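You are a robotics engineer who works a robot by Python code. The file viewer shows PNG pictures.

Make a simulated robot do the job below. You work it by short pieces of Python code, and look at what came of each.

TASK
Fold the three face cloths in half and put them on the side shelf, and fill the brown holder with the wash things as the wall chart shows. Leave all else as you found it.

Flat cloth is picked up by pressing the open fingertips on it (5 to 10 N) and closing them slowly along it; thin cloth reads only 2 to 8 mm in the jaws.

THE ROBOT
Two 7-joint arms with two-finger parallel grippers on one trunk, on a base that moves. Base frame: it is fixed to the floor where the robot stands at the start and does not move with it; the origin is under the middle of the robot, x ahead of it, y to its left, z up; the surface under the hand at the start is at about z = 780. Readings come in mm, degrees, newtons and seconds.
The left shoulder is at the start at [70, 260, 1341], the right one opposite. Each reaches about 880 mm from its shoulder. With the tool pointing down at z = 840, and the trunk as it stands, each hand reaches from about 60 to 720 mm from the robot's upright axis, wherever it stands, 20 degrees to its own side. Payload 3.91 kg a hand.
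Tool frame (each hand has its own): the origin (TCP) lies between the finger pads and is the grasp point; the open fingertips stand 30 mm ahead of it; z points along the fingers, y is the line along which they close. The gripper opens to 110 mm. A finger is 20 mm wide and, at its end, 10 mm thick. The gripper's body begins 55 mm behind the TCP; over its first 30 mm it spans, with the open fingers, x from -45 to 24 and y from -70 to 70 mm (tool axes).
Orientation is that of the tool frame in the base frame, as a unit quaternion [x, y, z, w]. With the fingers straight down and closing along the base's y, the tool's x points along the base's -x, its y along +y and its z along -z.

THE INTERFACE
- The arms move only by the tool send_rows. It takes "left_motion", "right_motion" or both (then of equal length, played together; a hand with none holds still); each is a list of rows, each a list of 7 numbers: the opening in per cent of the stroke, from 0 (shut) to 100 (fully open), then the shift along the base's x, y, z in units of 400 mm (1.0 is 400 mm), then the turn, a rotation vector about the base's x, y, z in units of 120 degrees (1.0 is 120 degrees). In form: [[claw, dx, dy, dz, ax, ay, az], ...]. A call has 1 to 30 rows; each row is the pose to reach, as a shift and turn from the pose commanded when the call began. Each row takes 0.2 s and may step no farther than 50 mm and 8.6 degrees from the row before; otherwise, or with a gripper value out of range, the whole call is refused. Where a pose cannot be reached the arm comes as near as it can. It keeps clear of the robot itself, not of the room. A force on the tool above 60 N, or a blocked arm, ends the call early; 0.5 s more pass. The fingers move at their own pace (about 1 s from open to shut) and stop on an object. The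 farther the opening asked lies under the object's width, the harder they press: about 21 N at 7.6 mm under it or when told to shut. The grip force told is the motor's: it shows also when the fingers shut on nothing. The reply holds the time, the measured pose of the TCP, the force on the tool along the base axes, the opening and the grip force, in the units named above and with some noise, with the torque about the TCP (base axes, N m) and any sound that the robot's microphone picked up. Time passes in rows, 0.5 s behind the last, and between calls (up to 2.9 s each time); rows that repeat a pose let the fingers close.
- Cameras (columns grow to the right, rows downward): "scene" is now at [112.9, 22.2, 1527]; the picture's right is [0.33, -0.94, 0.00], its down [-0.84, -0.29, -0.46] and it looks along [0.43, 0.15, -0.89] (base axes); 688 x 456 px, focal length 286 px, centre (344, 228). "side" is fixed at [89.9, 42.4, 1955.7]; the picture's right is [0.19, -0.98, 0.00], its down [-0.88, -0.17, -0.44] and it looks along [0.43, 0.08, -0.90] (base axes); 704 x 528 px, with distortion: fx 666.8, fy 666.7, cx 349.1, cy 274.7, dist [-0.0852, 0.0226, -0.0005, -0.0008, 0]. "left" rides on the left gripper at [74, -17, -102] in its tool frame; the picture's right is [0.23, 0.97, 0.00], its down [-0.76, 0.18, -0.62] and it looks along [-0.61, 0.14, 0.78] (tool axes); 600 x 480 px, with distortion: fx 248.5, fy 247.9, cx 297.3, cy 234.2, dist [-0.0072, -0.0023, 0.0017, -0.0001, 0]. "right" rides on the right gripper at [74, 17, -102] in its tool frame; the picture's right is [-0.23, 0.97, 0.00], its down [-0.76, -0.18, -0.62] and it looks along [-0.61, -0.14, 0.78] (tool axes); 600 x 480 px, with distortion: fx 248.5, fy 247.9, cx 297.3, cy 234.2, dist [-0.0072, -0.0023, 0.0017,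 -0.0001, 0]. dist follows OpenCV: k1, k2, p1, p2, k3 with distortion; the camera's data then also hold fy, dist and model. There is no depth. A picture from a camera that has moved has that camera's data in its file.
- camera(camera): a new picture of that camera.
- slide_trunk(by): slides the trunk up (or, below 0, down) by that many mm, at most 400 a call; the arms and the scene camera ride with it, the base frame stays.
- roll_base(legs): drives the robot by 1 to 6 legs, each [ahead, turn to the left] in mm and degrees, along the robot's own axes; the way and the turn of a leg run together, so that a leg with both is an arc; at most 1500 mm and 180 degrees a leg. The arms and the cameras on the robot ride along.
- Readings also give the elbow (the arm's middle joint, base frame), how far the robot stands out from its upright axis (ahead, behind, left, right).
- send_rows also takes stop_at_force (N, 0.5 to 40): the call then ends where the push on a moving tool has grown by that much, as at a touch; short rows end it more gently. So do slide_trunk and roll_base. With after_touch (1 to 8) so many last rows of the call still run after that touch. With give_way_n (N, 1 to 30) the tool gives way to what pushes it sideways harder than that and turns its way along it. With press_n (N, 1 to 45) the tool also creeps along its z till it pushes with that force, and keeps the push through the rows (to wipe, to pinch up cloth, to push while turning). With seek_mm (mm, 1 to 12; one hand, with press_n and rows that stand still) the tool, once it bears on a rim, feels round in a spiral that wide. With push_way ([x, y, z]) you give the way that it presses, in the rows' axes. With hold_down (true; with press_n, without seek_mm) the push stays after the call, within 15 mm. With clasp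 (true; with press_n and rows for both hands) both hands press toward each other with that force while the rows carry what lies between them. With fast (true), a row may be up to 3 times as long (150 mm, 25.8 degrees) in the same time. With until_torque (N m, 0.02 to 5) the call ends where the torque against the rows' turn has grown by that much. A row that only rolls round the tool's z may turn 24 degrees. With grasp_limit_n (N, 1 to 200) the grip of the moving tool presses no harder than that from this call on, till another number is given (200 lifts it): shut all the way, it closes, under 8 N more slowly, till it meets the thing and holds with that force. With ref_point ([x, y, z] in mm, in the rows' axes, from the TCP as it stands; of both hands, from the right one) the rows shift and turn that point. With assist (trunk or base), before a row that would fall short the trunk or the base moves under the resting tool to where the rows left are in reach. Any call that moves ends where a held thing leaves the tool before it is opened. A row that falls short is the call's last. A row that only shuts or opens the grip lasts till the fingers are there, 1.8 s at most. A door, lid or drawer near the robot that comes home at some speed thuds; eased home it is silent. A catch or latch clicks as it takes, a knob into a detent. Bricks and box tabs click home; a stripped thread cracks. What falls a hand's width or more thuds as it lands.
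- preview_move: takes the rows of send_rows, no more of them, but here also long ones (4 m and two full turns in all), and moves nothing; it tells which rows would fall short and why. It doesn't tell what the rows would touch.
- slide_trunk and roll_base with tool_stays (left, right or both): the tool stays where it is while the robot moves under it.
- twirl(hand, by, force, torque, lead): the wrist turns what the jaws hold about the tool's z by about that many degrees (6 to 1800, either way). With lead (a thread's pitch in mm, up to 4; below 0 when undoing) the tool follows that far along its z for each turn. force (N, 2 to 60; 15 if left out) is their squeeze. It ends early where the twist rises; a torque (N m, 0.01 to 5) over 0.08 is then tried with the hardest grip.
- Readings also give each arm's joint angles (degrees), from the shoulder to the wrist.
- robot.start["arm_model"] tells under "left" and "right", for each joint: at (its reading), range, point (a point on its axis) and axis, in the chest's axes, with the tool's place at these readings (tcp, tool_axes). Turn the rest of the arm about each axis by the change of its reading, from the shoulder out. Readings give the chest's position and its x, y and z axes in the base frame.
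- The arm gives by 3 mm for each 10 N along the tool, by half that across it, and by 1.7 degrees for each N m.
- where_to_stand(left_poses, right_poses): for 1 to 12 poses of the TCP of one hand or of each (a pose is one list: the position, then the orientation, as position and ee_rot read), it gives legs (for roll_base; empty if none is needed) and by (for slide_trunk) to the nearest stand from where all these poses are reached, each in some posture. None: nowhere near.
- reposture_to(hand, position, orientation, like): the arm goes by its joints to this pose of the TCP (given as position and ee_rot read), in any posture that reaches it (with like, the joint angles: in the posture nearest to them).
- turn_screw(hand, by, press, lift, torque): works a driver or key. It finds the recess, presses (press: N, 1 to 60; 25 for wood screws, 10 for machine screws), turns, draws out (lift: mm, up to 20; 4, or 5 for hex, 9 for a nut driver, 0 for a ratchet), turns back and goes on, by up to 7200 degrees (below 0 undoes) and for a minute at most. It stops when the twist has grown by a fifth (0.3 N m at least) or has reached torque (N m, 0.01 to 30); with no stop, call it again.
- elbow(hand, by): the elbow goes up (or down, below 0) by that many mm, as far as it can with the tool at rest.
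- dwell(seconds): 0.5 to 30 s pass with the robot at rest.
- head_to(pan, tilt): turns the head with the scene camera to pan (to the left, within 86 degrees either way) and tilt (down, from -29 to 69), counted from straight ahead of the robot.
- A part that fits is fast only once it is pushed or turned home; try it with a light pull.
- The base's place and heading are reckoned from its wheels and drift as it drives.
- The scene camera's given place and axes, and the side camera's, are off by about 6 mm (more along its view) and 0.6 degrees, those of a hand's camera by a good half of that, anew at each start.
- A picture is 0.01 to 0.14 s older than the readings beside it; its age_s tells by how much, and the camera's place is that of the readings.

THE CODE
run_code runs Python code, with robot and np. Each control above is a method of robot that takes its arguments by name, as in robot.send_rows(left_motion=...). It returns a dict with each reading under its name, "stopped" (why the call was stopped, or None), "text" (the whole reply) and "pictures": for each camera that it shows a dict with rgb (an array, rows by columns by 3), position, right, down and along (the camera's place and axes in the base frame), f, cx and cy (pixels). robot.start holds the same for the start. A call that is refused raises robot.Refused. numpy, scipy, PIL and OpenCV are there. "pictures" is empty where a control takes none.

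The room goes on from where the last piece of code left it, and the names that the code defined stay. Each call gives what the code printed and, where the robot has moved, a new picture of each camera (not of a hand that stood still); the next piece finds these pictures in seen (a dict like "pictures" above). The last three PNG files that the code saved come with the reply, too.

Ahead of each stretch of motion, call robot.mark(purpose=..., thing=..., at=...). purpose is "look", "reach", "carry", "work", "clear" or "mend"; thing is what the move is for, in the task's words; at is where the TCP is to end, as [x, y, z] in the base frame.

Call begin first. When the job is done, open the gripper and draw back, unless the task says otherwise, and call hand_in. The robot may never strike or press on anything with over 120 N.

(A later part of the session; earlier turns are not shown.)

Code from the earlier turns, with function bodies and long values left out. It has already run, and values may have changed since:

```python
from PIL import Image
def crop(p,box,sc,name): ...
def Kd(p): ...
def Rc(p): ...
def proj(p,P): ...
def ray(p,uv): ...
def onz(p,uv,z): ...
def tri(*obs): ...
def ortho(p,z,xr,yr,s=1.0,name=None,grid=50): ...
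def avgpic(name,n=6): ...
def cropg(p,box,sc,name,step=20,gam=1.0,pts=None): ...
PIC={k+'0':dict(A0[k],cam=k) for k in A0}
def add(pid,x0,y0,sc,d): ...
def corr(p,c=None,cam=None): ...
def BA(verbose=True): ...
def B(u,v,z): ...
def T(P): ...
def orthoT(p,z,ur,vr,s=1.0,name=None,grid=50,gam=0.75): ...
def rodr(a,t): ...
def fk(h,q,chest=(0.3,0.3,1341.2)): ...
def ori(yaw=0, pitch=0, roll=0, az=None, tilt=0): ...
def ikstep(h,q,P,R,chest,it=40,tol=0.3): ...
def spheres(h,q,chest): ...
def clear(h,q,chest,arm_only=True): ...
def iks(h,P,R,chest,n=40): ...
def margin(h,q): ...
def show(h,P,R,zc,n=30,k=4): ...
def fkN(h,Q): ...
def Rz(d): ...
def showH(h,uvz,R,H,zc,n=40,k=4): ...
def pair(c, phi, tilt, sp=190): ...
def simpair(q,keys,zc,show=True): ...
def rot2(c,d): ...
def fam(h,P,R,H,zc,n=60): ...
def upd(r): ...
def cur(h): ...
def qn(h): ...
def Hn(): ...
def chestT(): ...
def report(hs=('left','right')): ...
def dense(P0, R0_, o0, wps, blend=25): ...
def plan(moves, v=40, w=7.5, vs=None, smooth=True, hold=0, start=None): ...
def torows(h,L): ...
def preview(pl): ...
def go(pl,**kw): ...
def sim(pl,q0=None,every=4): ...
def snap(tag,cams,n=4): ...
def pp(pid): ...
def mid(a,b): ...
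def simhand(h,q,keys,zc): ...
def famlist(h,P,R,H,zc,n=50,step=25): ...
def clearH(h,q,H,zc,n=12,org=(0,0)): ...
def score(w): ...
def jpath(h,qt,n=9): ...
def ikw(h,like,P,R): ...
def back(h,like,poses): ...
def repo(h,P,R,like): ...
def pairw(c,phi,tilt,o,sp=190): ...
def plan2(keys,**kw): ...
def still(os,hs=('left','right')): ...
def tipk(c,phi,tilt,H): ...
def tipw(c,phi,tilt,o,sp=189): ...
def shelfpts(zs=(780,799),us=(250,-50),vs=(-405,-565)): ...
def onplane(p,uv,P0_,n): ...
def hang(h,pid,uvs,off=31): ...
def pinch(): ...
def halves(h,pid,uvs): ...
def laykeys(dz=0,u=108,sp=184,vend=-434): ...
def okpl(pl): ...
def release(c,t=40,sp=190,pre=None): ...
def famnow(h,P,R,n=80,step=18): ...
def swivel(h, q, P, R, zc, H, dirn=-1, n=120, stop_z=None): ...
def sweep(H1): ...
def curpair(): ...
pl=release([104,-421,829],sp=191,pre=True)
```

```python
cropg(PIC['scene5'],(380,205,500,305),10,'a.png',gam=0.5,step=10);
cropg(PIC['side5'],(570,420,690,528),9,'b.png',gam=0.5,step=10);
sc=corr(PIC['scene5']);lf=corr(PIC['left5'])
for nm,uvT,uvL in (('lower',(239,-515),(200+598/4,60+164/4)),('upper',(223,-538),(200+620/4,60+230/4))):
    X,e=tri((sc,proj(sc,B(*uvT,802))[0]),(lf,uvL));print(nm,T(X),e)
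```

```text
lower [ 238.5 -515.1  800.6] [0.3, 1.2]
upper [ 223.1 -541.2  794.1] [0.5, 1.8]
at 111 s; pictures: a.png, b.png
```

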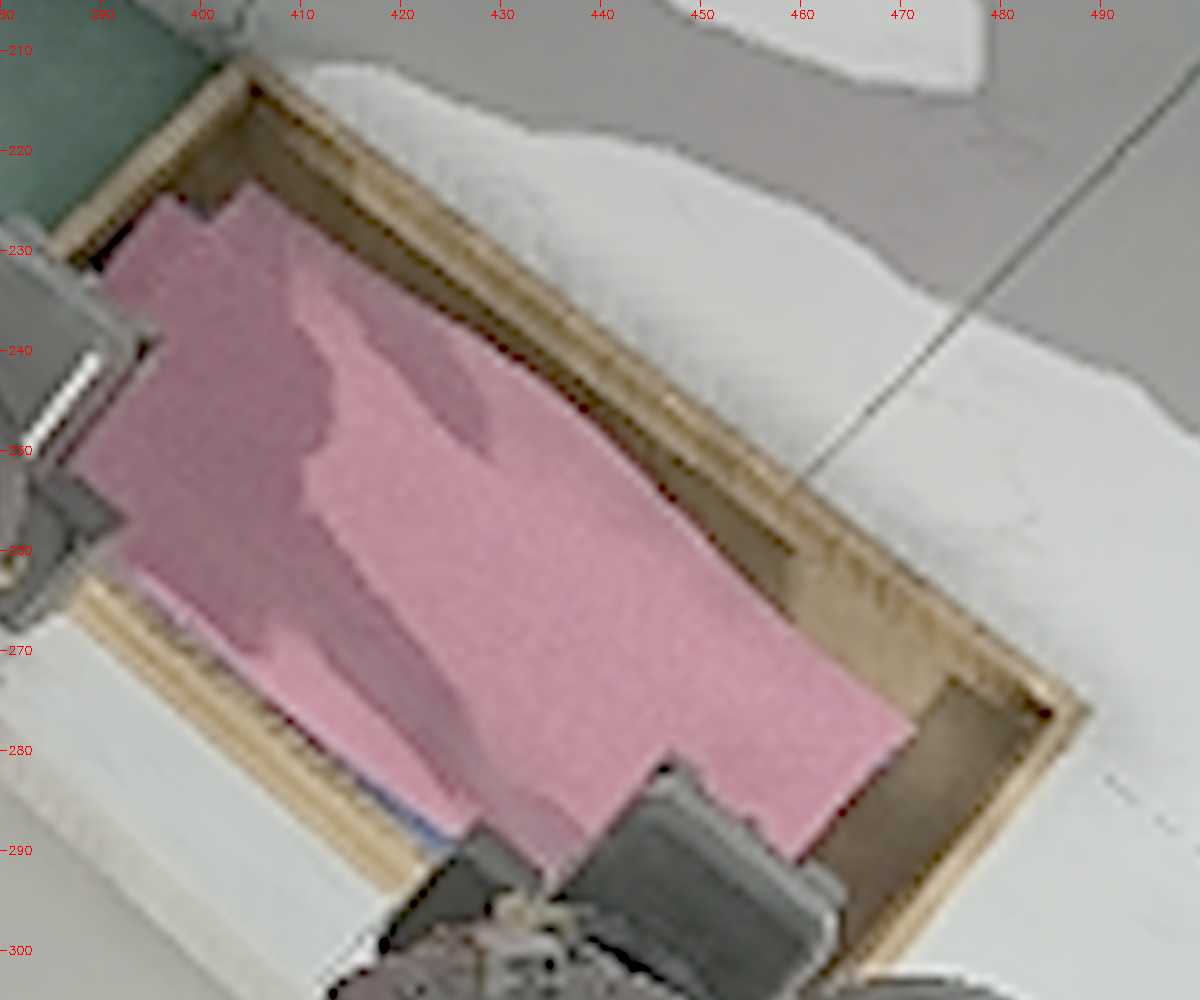

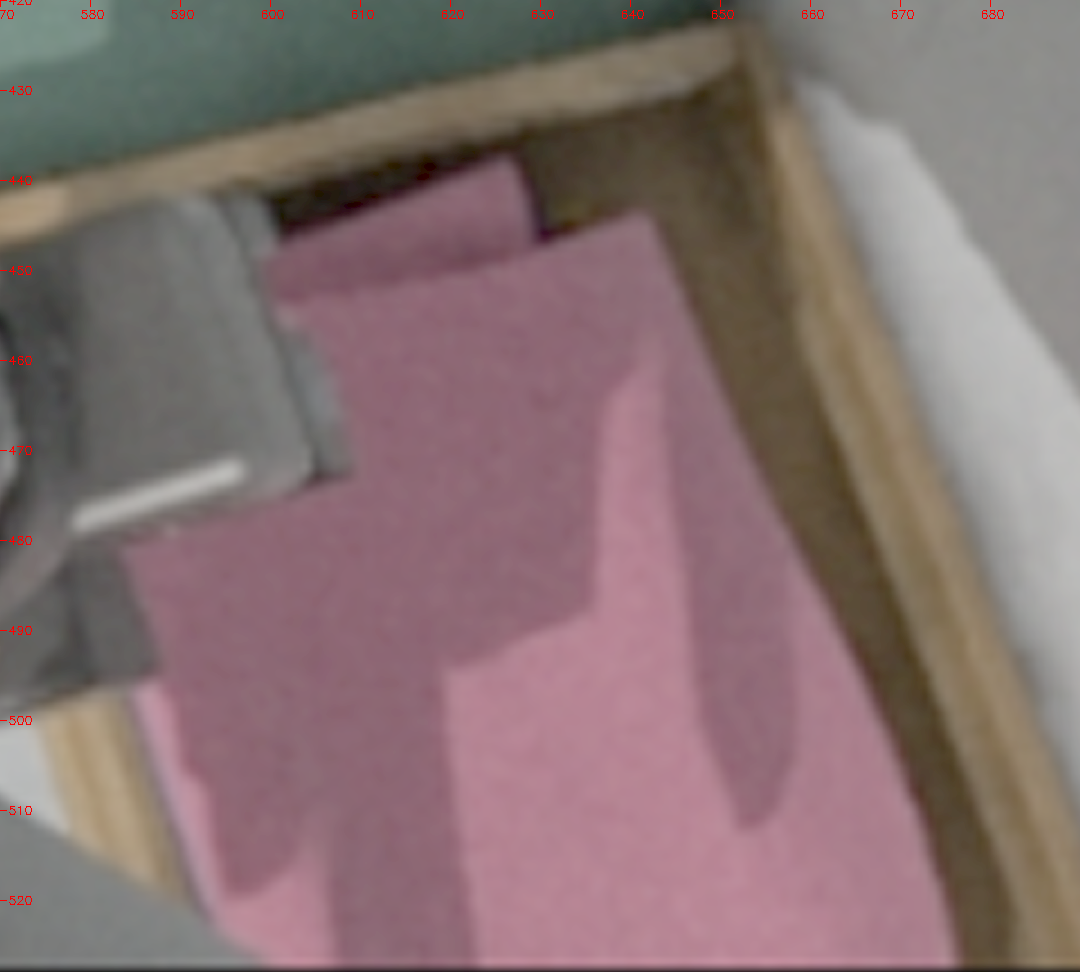

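```python
def tip1(h,c,phi,tilt,o):
    R=pair([0,0,0],phi,tilt)[h][1];return (B(*c)-30*R[:,2],R,o)
robot.mark(purpose='mend',thing='pink face cloth',at=list(tip1('left',(207,-442,810),-90,25,0)[0]))
pl=plan({'left':[tip1('left',(202,-455,850),-90,25,0),tip1('left',(202,-464,822),-90,25,0)]},vs=[16,10],w=5);sim(pl)
if okpl(pl):
    go(pl)
    r=upd(robot.send_rows(left_motion=[[0,0,0,0,0,0,0]]*4,press_n=2,push_way=[0,0,-1]));report(['left'])
    P,R=cur('left');print('tip',T(P+30*R[:,2]))
```

```text
sim left 8 rows; end [ 30.   7. -62.  77. -31. -61. -22.] min wall,tab,body,err,marg [141. 134. 106.   0.  30.] elbT [ 369. -127. 1084.]
{"left joints allow a turn about the tool's z of": [230.0, -110.0]}
stopped None base [1.4, 0.1, -42.2] chest [0.3, -0.1, 1405.7] out [530.0, 280.0, 360.0, 470.0]
left T [ 202.  -451.9  846.9] z [ 0.001 -0.419 -0.908] x [ 1.    -0.002  0.002] open 0.0 gf 16.4 F [-0.3  0.4  0.4] 
    q [ 30.   7. -62.  77. -30. -61. -23.] elbT [ 367. -126. 1083.]
tip [ 202.  -464.4  819.7]
at 114 s; pictures: scene, left, side
```

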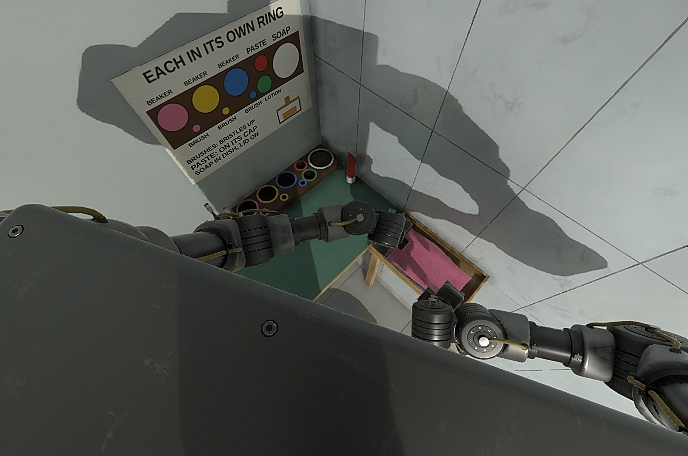

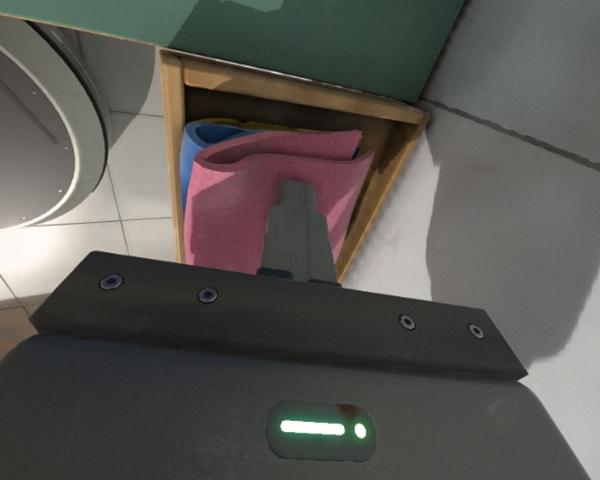

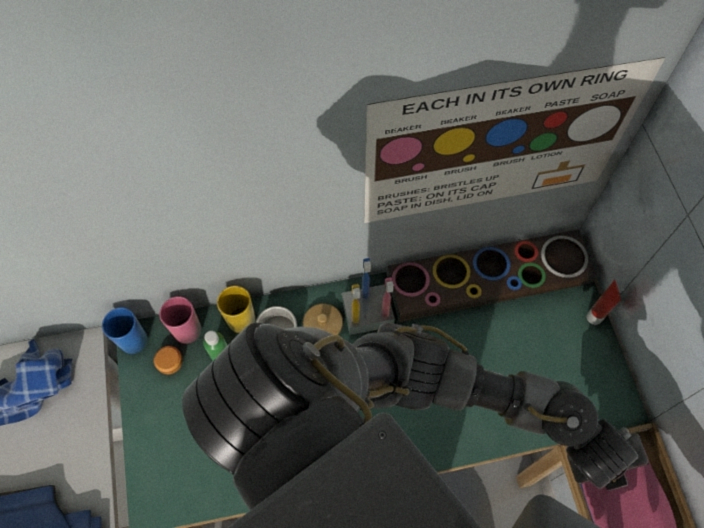

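```python
snap('t',['left']);a=cropg(PIC['leftt'],(170,100,400,260),5,'a.png',gam=0.55)
pl=plan({'left':[tip1('left',(202,-464.5,812.5),-90,25,0)]},v=4,hold=1)
go(pl);report(['left'])
snap('t',['left']);a=cropg(PIC['leftt'],(170,100,400,260),5,'b.png',gam=0.55)
```

```text
{"left joints allow a turn about the tool's z of": [230.0, -110.0]}
stopped None base [1.4, 0.1, -42.2] chest [0.4, -0.2, 1405.7] out [530.0, 280.0, 360.0, 470.0]
left T [ 201.7 -452.3  840.6] z [ 0.001 -0.419 -0.908] x [ 1.    -0.002  0.002] open 0.0 gf 16.8 F [-0.   0.4  0.5] 
    q [ 30.   7. -62.  76. -29. -60. -23.] elbT [ 366. -127. 1084.]
at 115 s; pictures: scene, left, side, a.png, b.png
```

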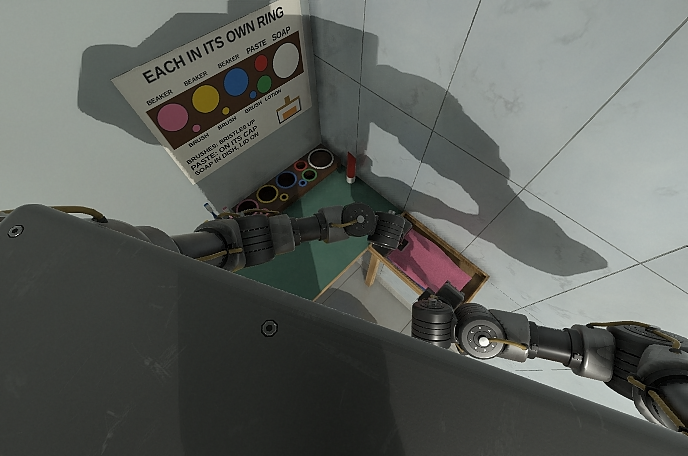

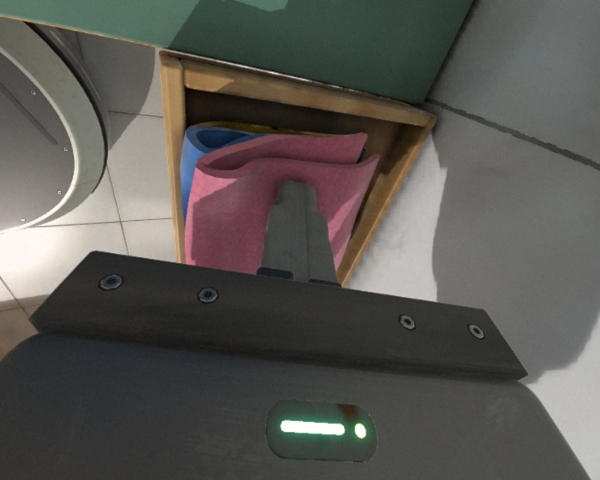

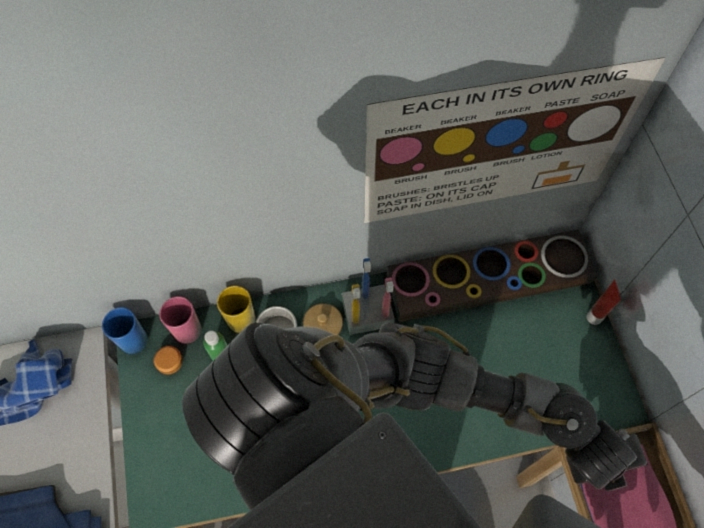

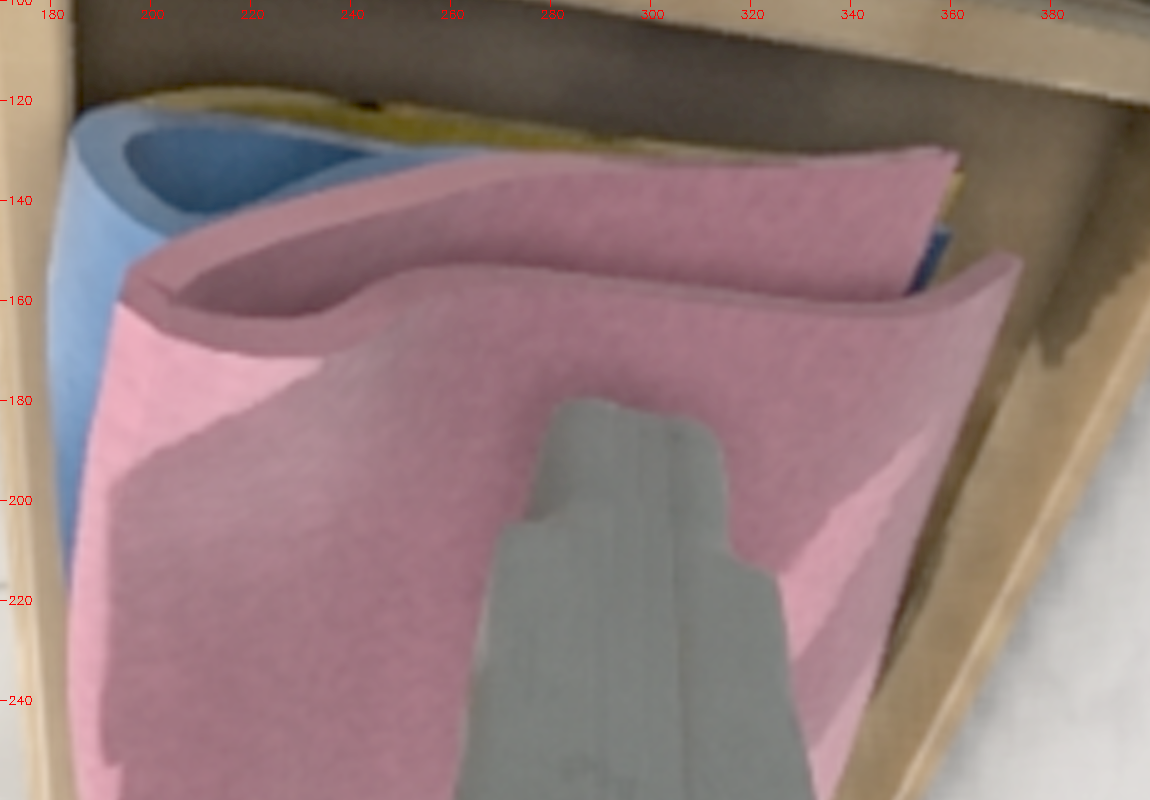

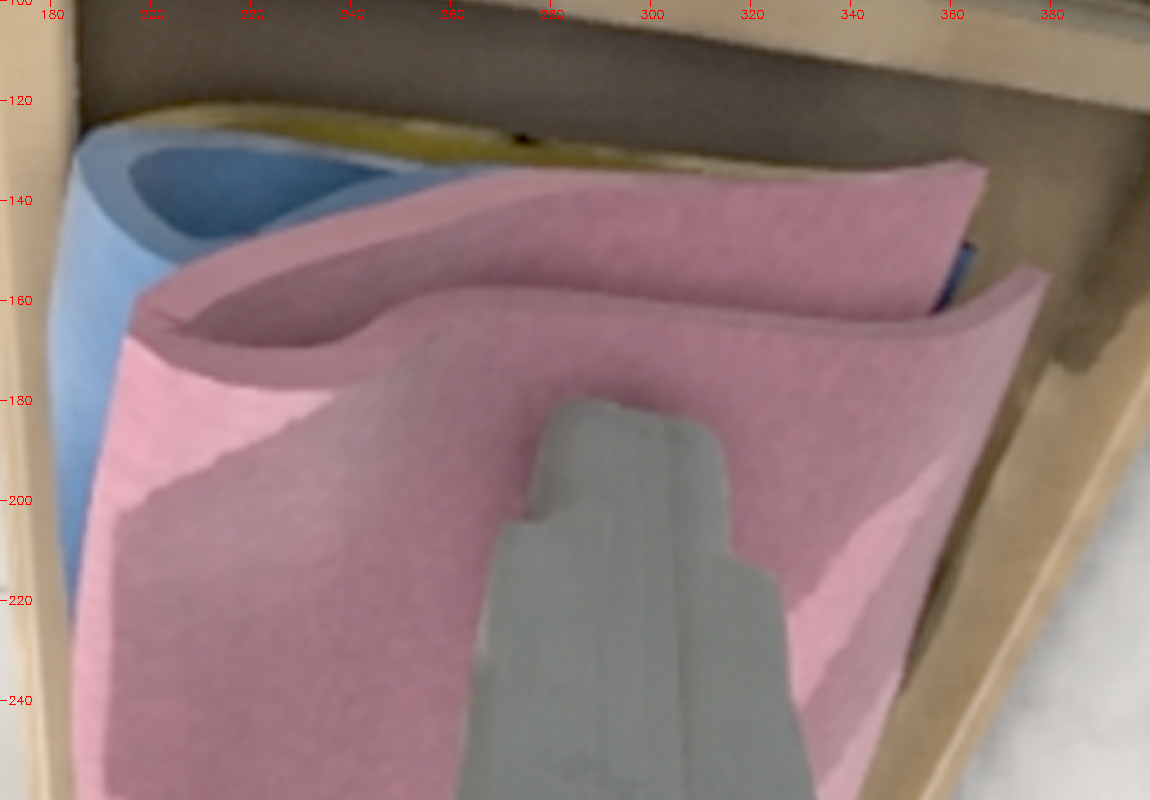

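```python
pl=plan({'left':[tip1('left',(202,-464.5,808),-90,25,0),tip1('left',(210,-449,809),-90,25,0)]},vs=[4,4],hold=1)
go(pl);report(['left'])
snap('t',['left','scene']);a=cropg(PIC['leftt'],(170,100,400,260),5,'a.png',gam=0.55)
orthoT(corr(PIC['scenet']),802,(-100,300),(-620,-350),2.5,'b.png',gam=0.55);
```

```text
{"left joints allow a turn about the tool's z of": [230.0, -120.0]}
stopped None base [1.4, 0.1, -42.2] chest [0.4, -0.2, 1405.7] out [520.0, 280.0, 380.0, 470.0]
left T [ 210.2 -435.4  836.1] z [-0.002 -0.425 -0.905] x [ 1.     0.007 -0.006] open 0.0 gf 16.8 F [-0.4 -0.   0.8] 
    q [ 28.  10. -63.  79. -28. -60. -23.] elbT [ 379. -110. 1079.]
at 117 s; pictures: scene, left, side, a.png, b.png
```

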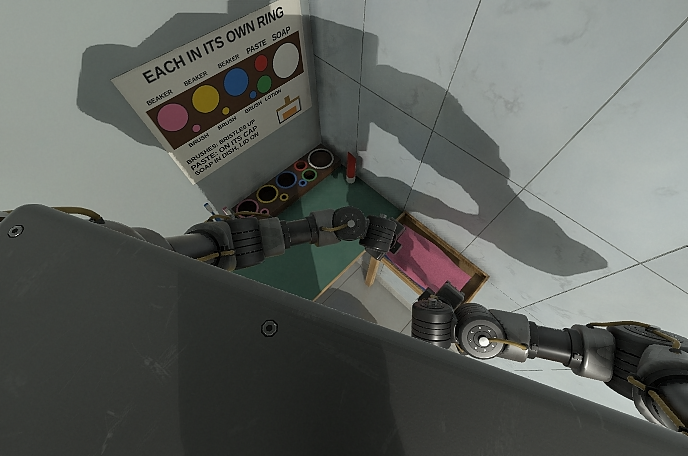

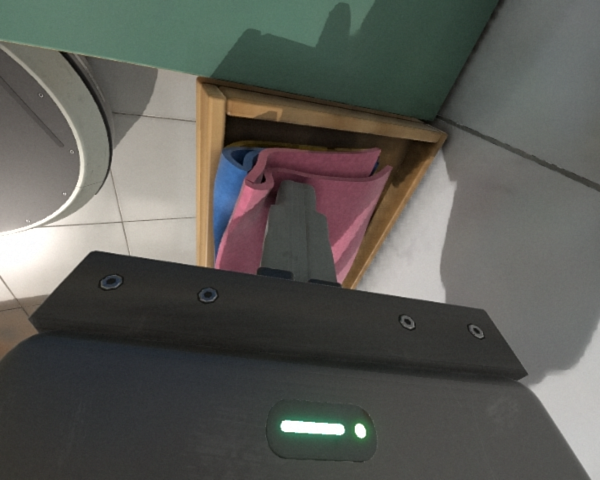

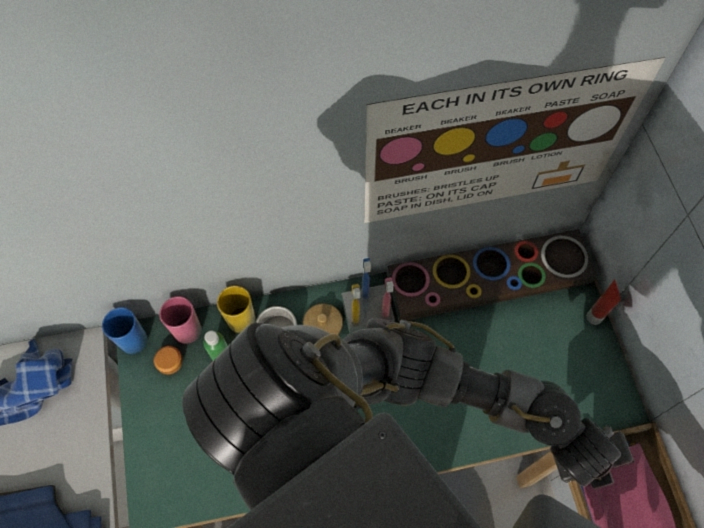

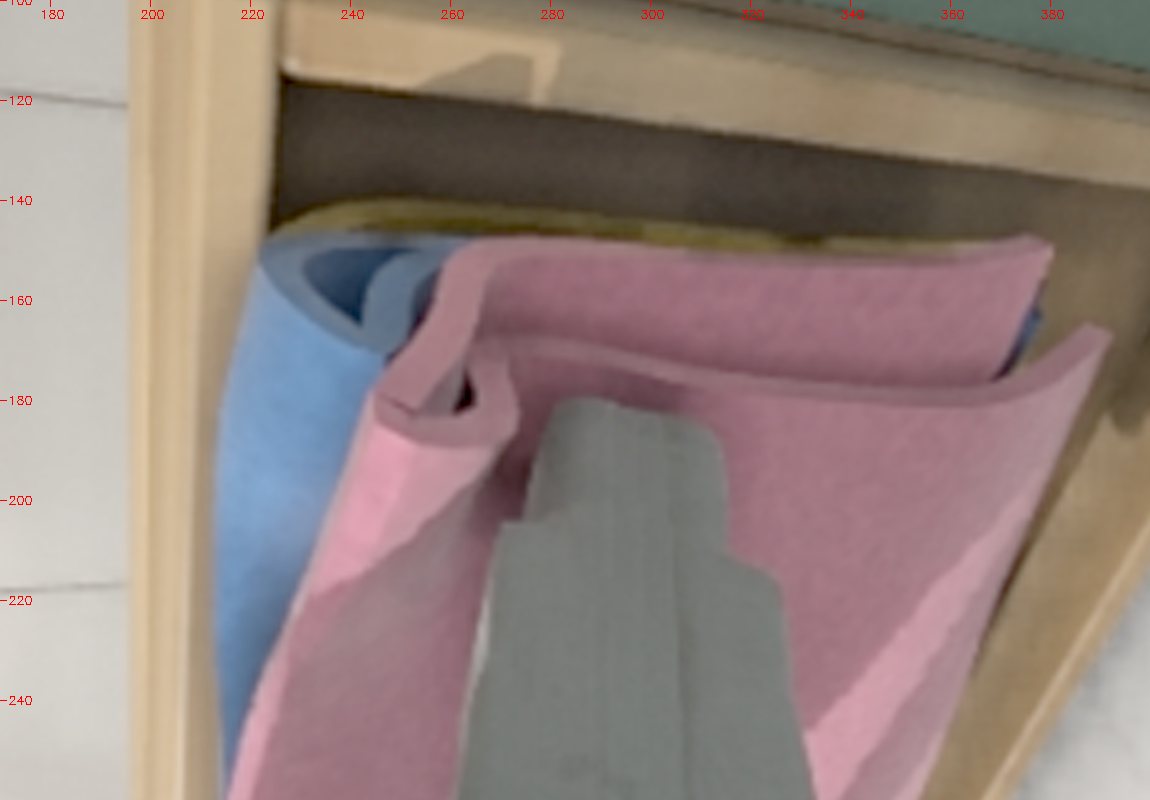

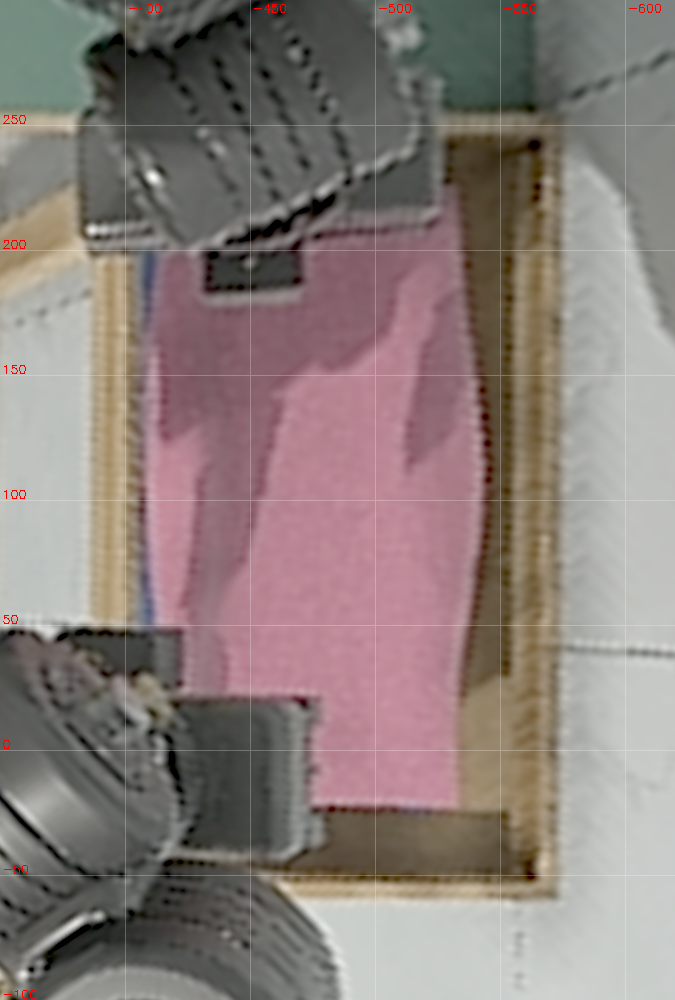

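```python
lf=corr(PIC['leftt'])
print('lower',T(onz(lf,(170+1048/5,100+247/5),800.6)),'upper',T(onz(lf,(170+1105/5,100+333/5),794)),T(onz(lf,(170+1105/5,100+333/5),798)))
lf5=corr(PIC['left5']);print('before lower',T(onz(lf5,(200+598/4,60+164/4),800.6)),'upper',T(onz(lf5,(200+620/4,60+230/4),794)))
snap('t',['right']);cropg(PIC['rightt'],(215,90,365,200),8,'a.png',gam=0.55,step=10);
```

```text
lower [ 238.  -509.3  800.6] upper [ 223.2 -536.2  794. ] [ 225.  -531.2  798. ]
before lower [ 237.8 -514.1  800.6] upper [ 221.9 -539.5  794. ]
at 117 s; pictures: a.png
```

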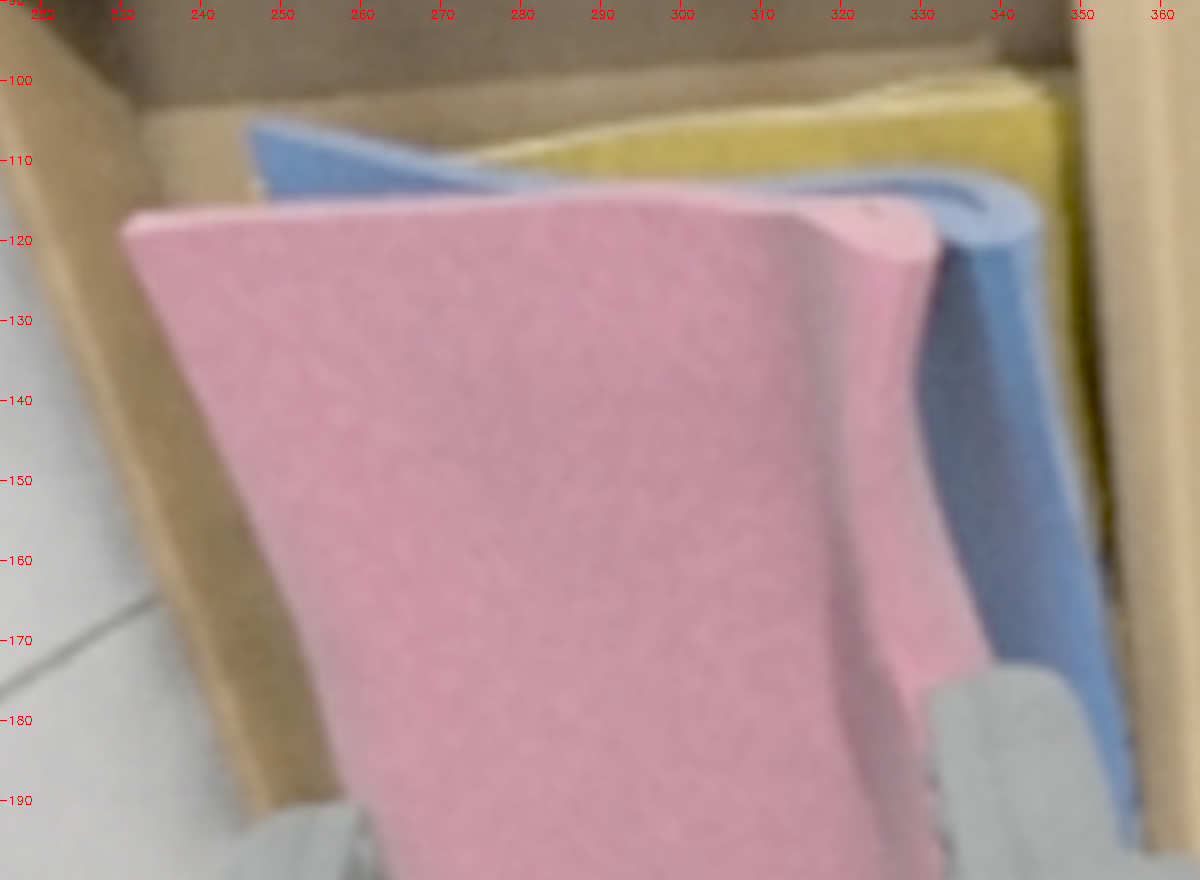

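```python
pl=plan({'left':[tip1('left',(207,-459,810),-90,25,0),tip1('left',(206,-462,830),-90,25,0),tip1('left',(215,-430,880),-90,30,40)]},vs=[5,10,24],w=5)
robot.mark(purpose='clear',thing='pink face cloth',at=list(pl['left'][-1][0]))
if okpl(pl): go(pl);report(['left'])
snap('5',['left','scene']);a=cropg(PIC['left5'],(190,70,400,260),5,'a.png',gam=0.55)
orthoT(corr(PIC['scene5']),802,(-100,300),(-620,-350),2.5,'b.png',gam=0.55);
```

```text
{"left joints allow a turn about the tool's z of": [240.0, -160.0]}
stopped None base [1.4, 0.1, -42.2] chest [0.4, -0.1, 1405.7] out [510.0, 280.0, 400.0, 470.0]
left T [ 215.1 -414.5  905.7] z [ 0.004 -0.499 -0.866] x [1.    0.001 0.004] open 39.8 gf 0.1 F [-0.5  0.4  0.4] 
    q [ 25.  14. -58.  97. -35. -70. -19.] elbT [ 399.  -82. 1075.]
at 119 s; pictures: scene, left, side, a.png, b.png
```

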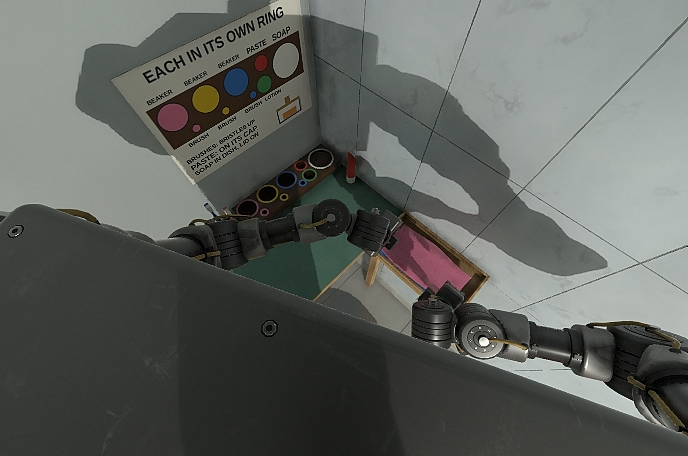

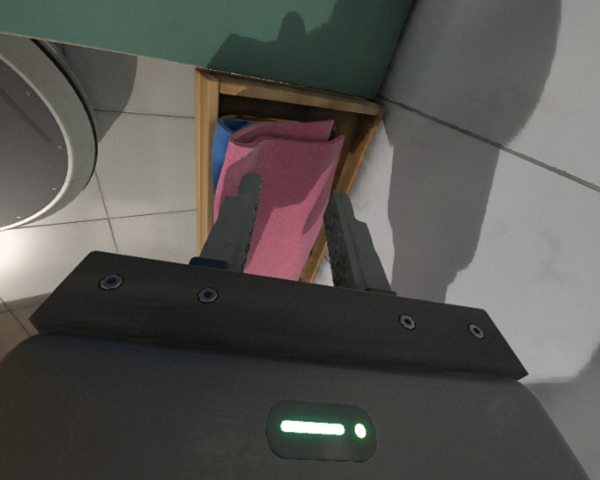

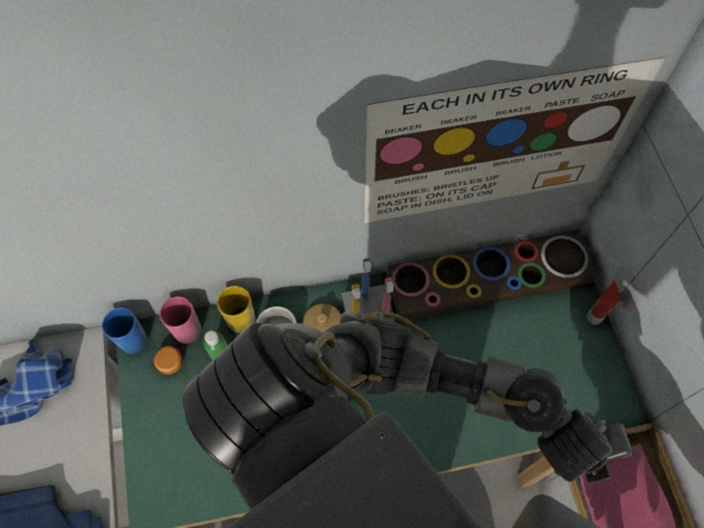

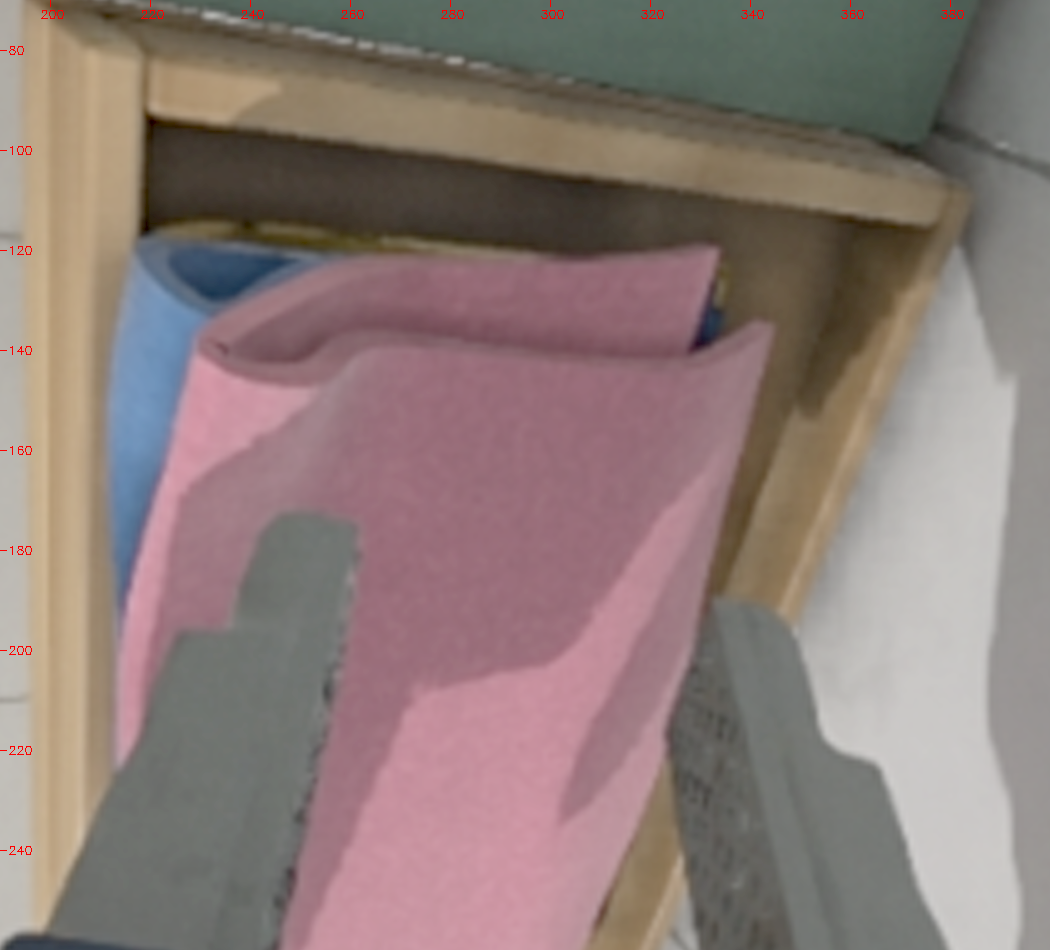

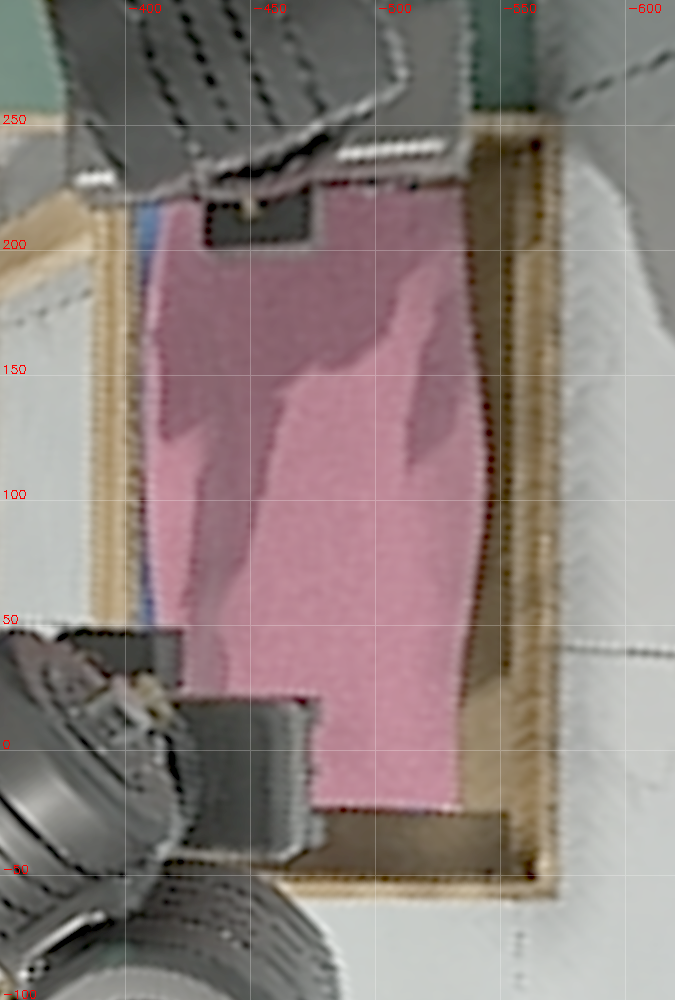

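```python
orthoT(corr(PIC['side2']),817,(535,665),(-580,-160),3.6,'a.png',grid=20,gam=0.6);
a=orthoT(corr(PIC['right0']),817,(535,665),(-580,-160),3.6,None,grid=20,gam=0.6);b=orthoT(corr(PIC['side2']),817,(535,665),(-580,-160),3.6,None,grid=20,gam=0.6)
c=orthoT(corr(PIC['left6']),817,(535,665),(-580,-160),3.6,None,grid=20,gam=0.6)
Image.fromarray(np.vstack([a,b,c])).save('a.png')
cropg(PIC['left3'],(240,0,520,290),4.5,'b.png',gam=0.6);
cropg(PIC['right7'],(0,0,280,230),5,'c.png',gam=0.6);
```

```text
at 119 s; pictures: a.png, b.png, c.png
```

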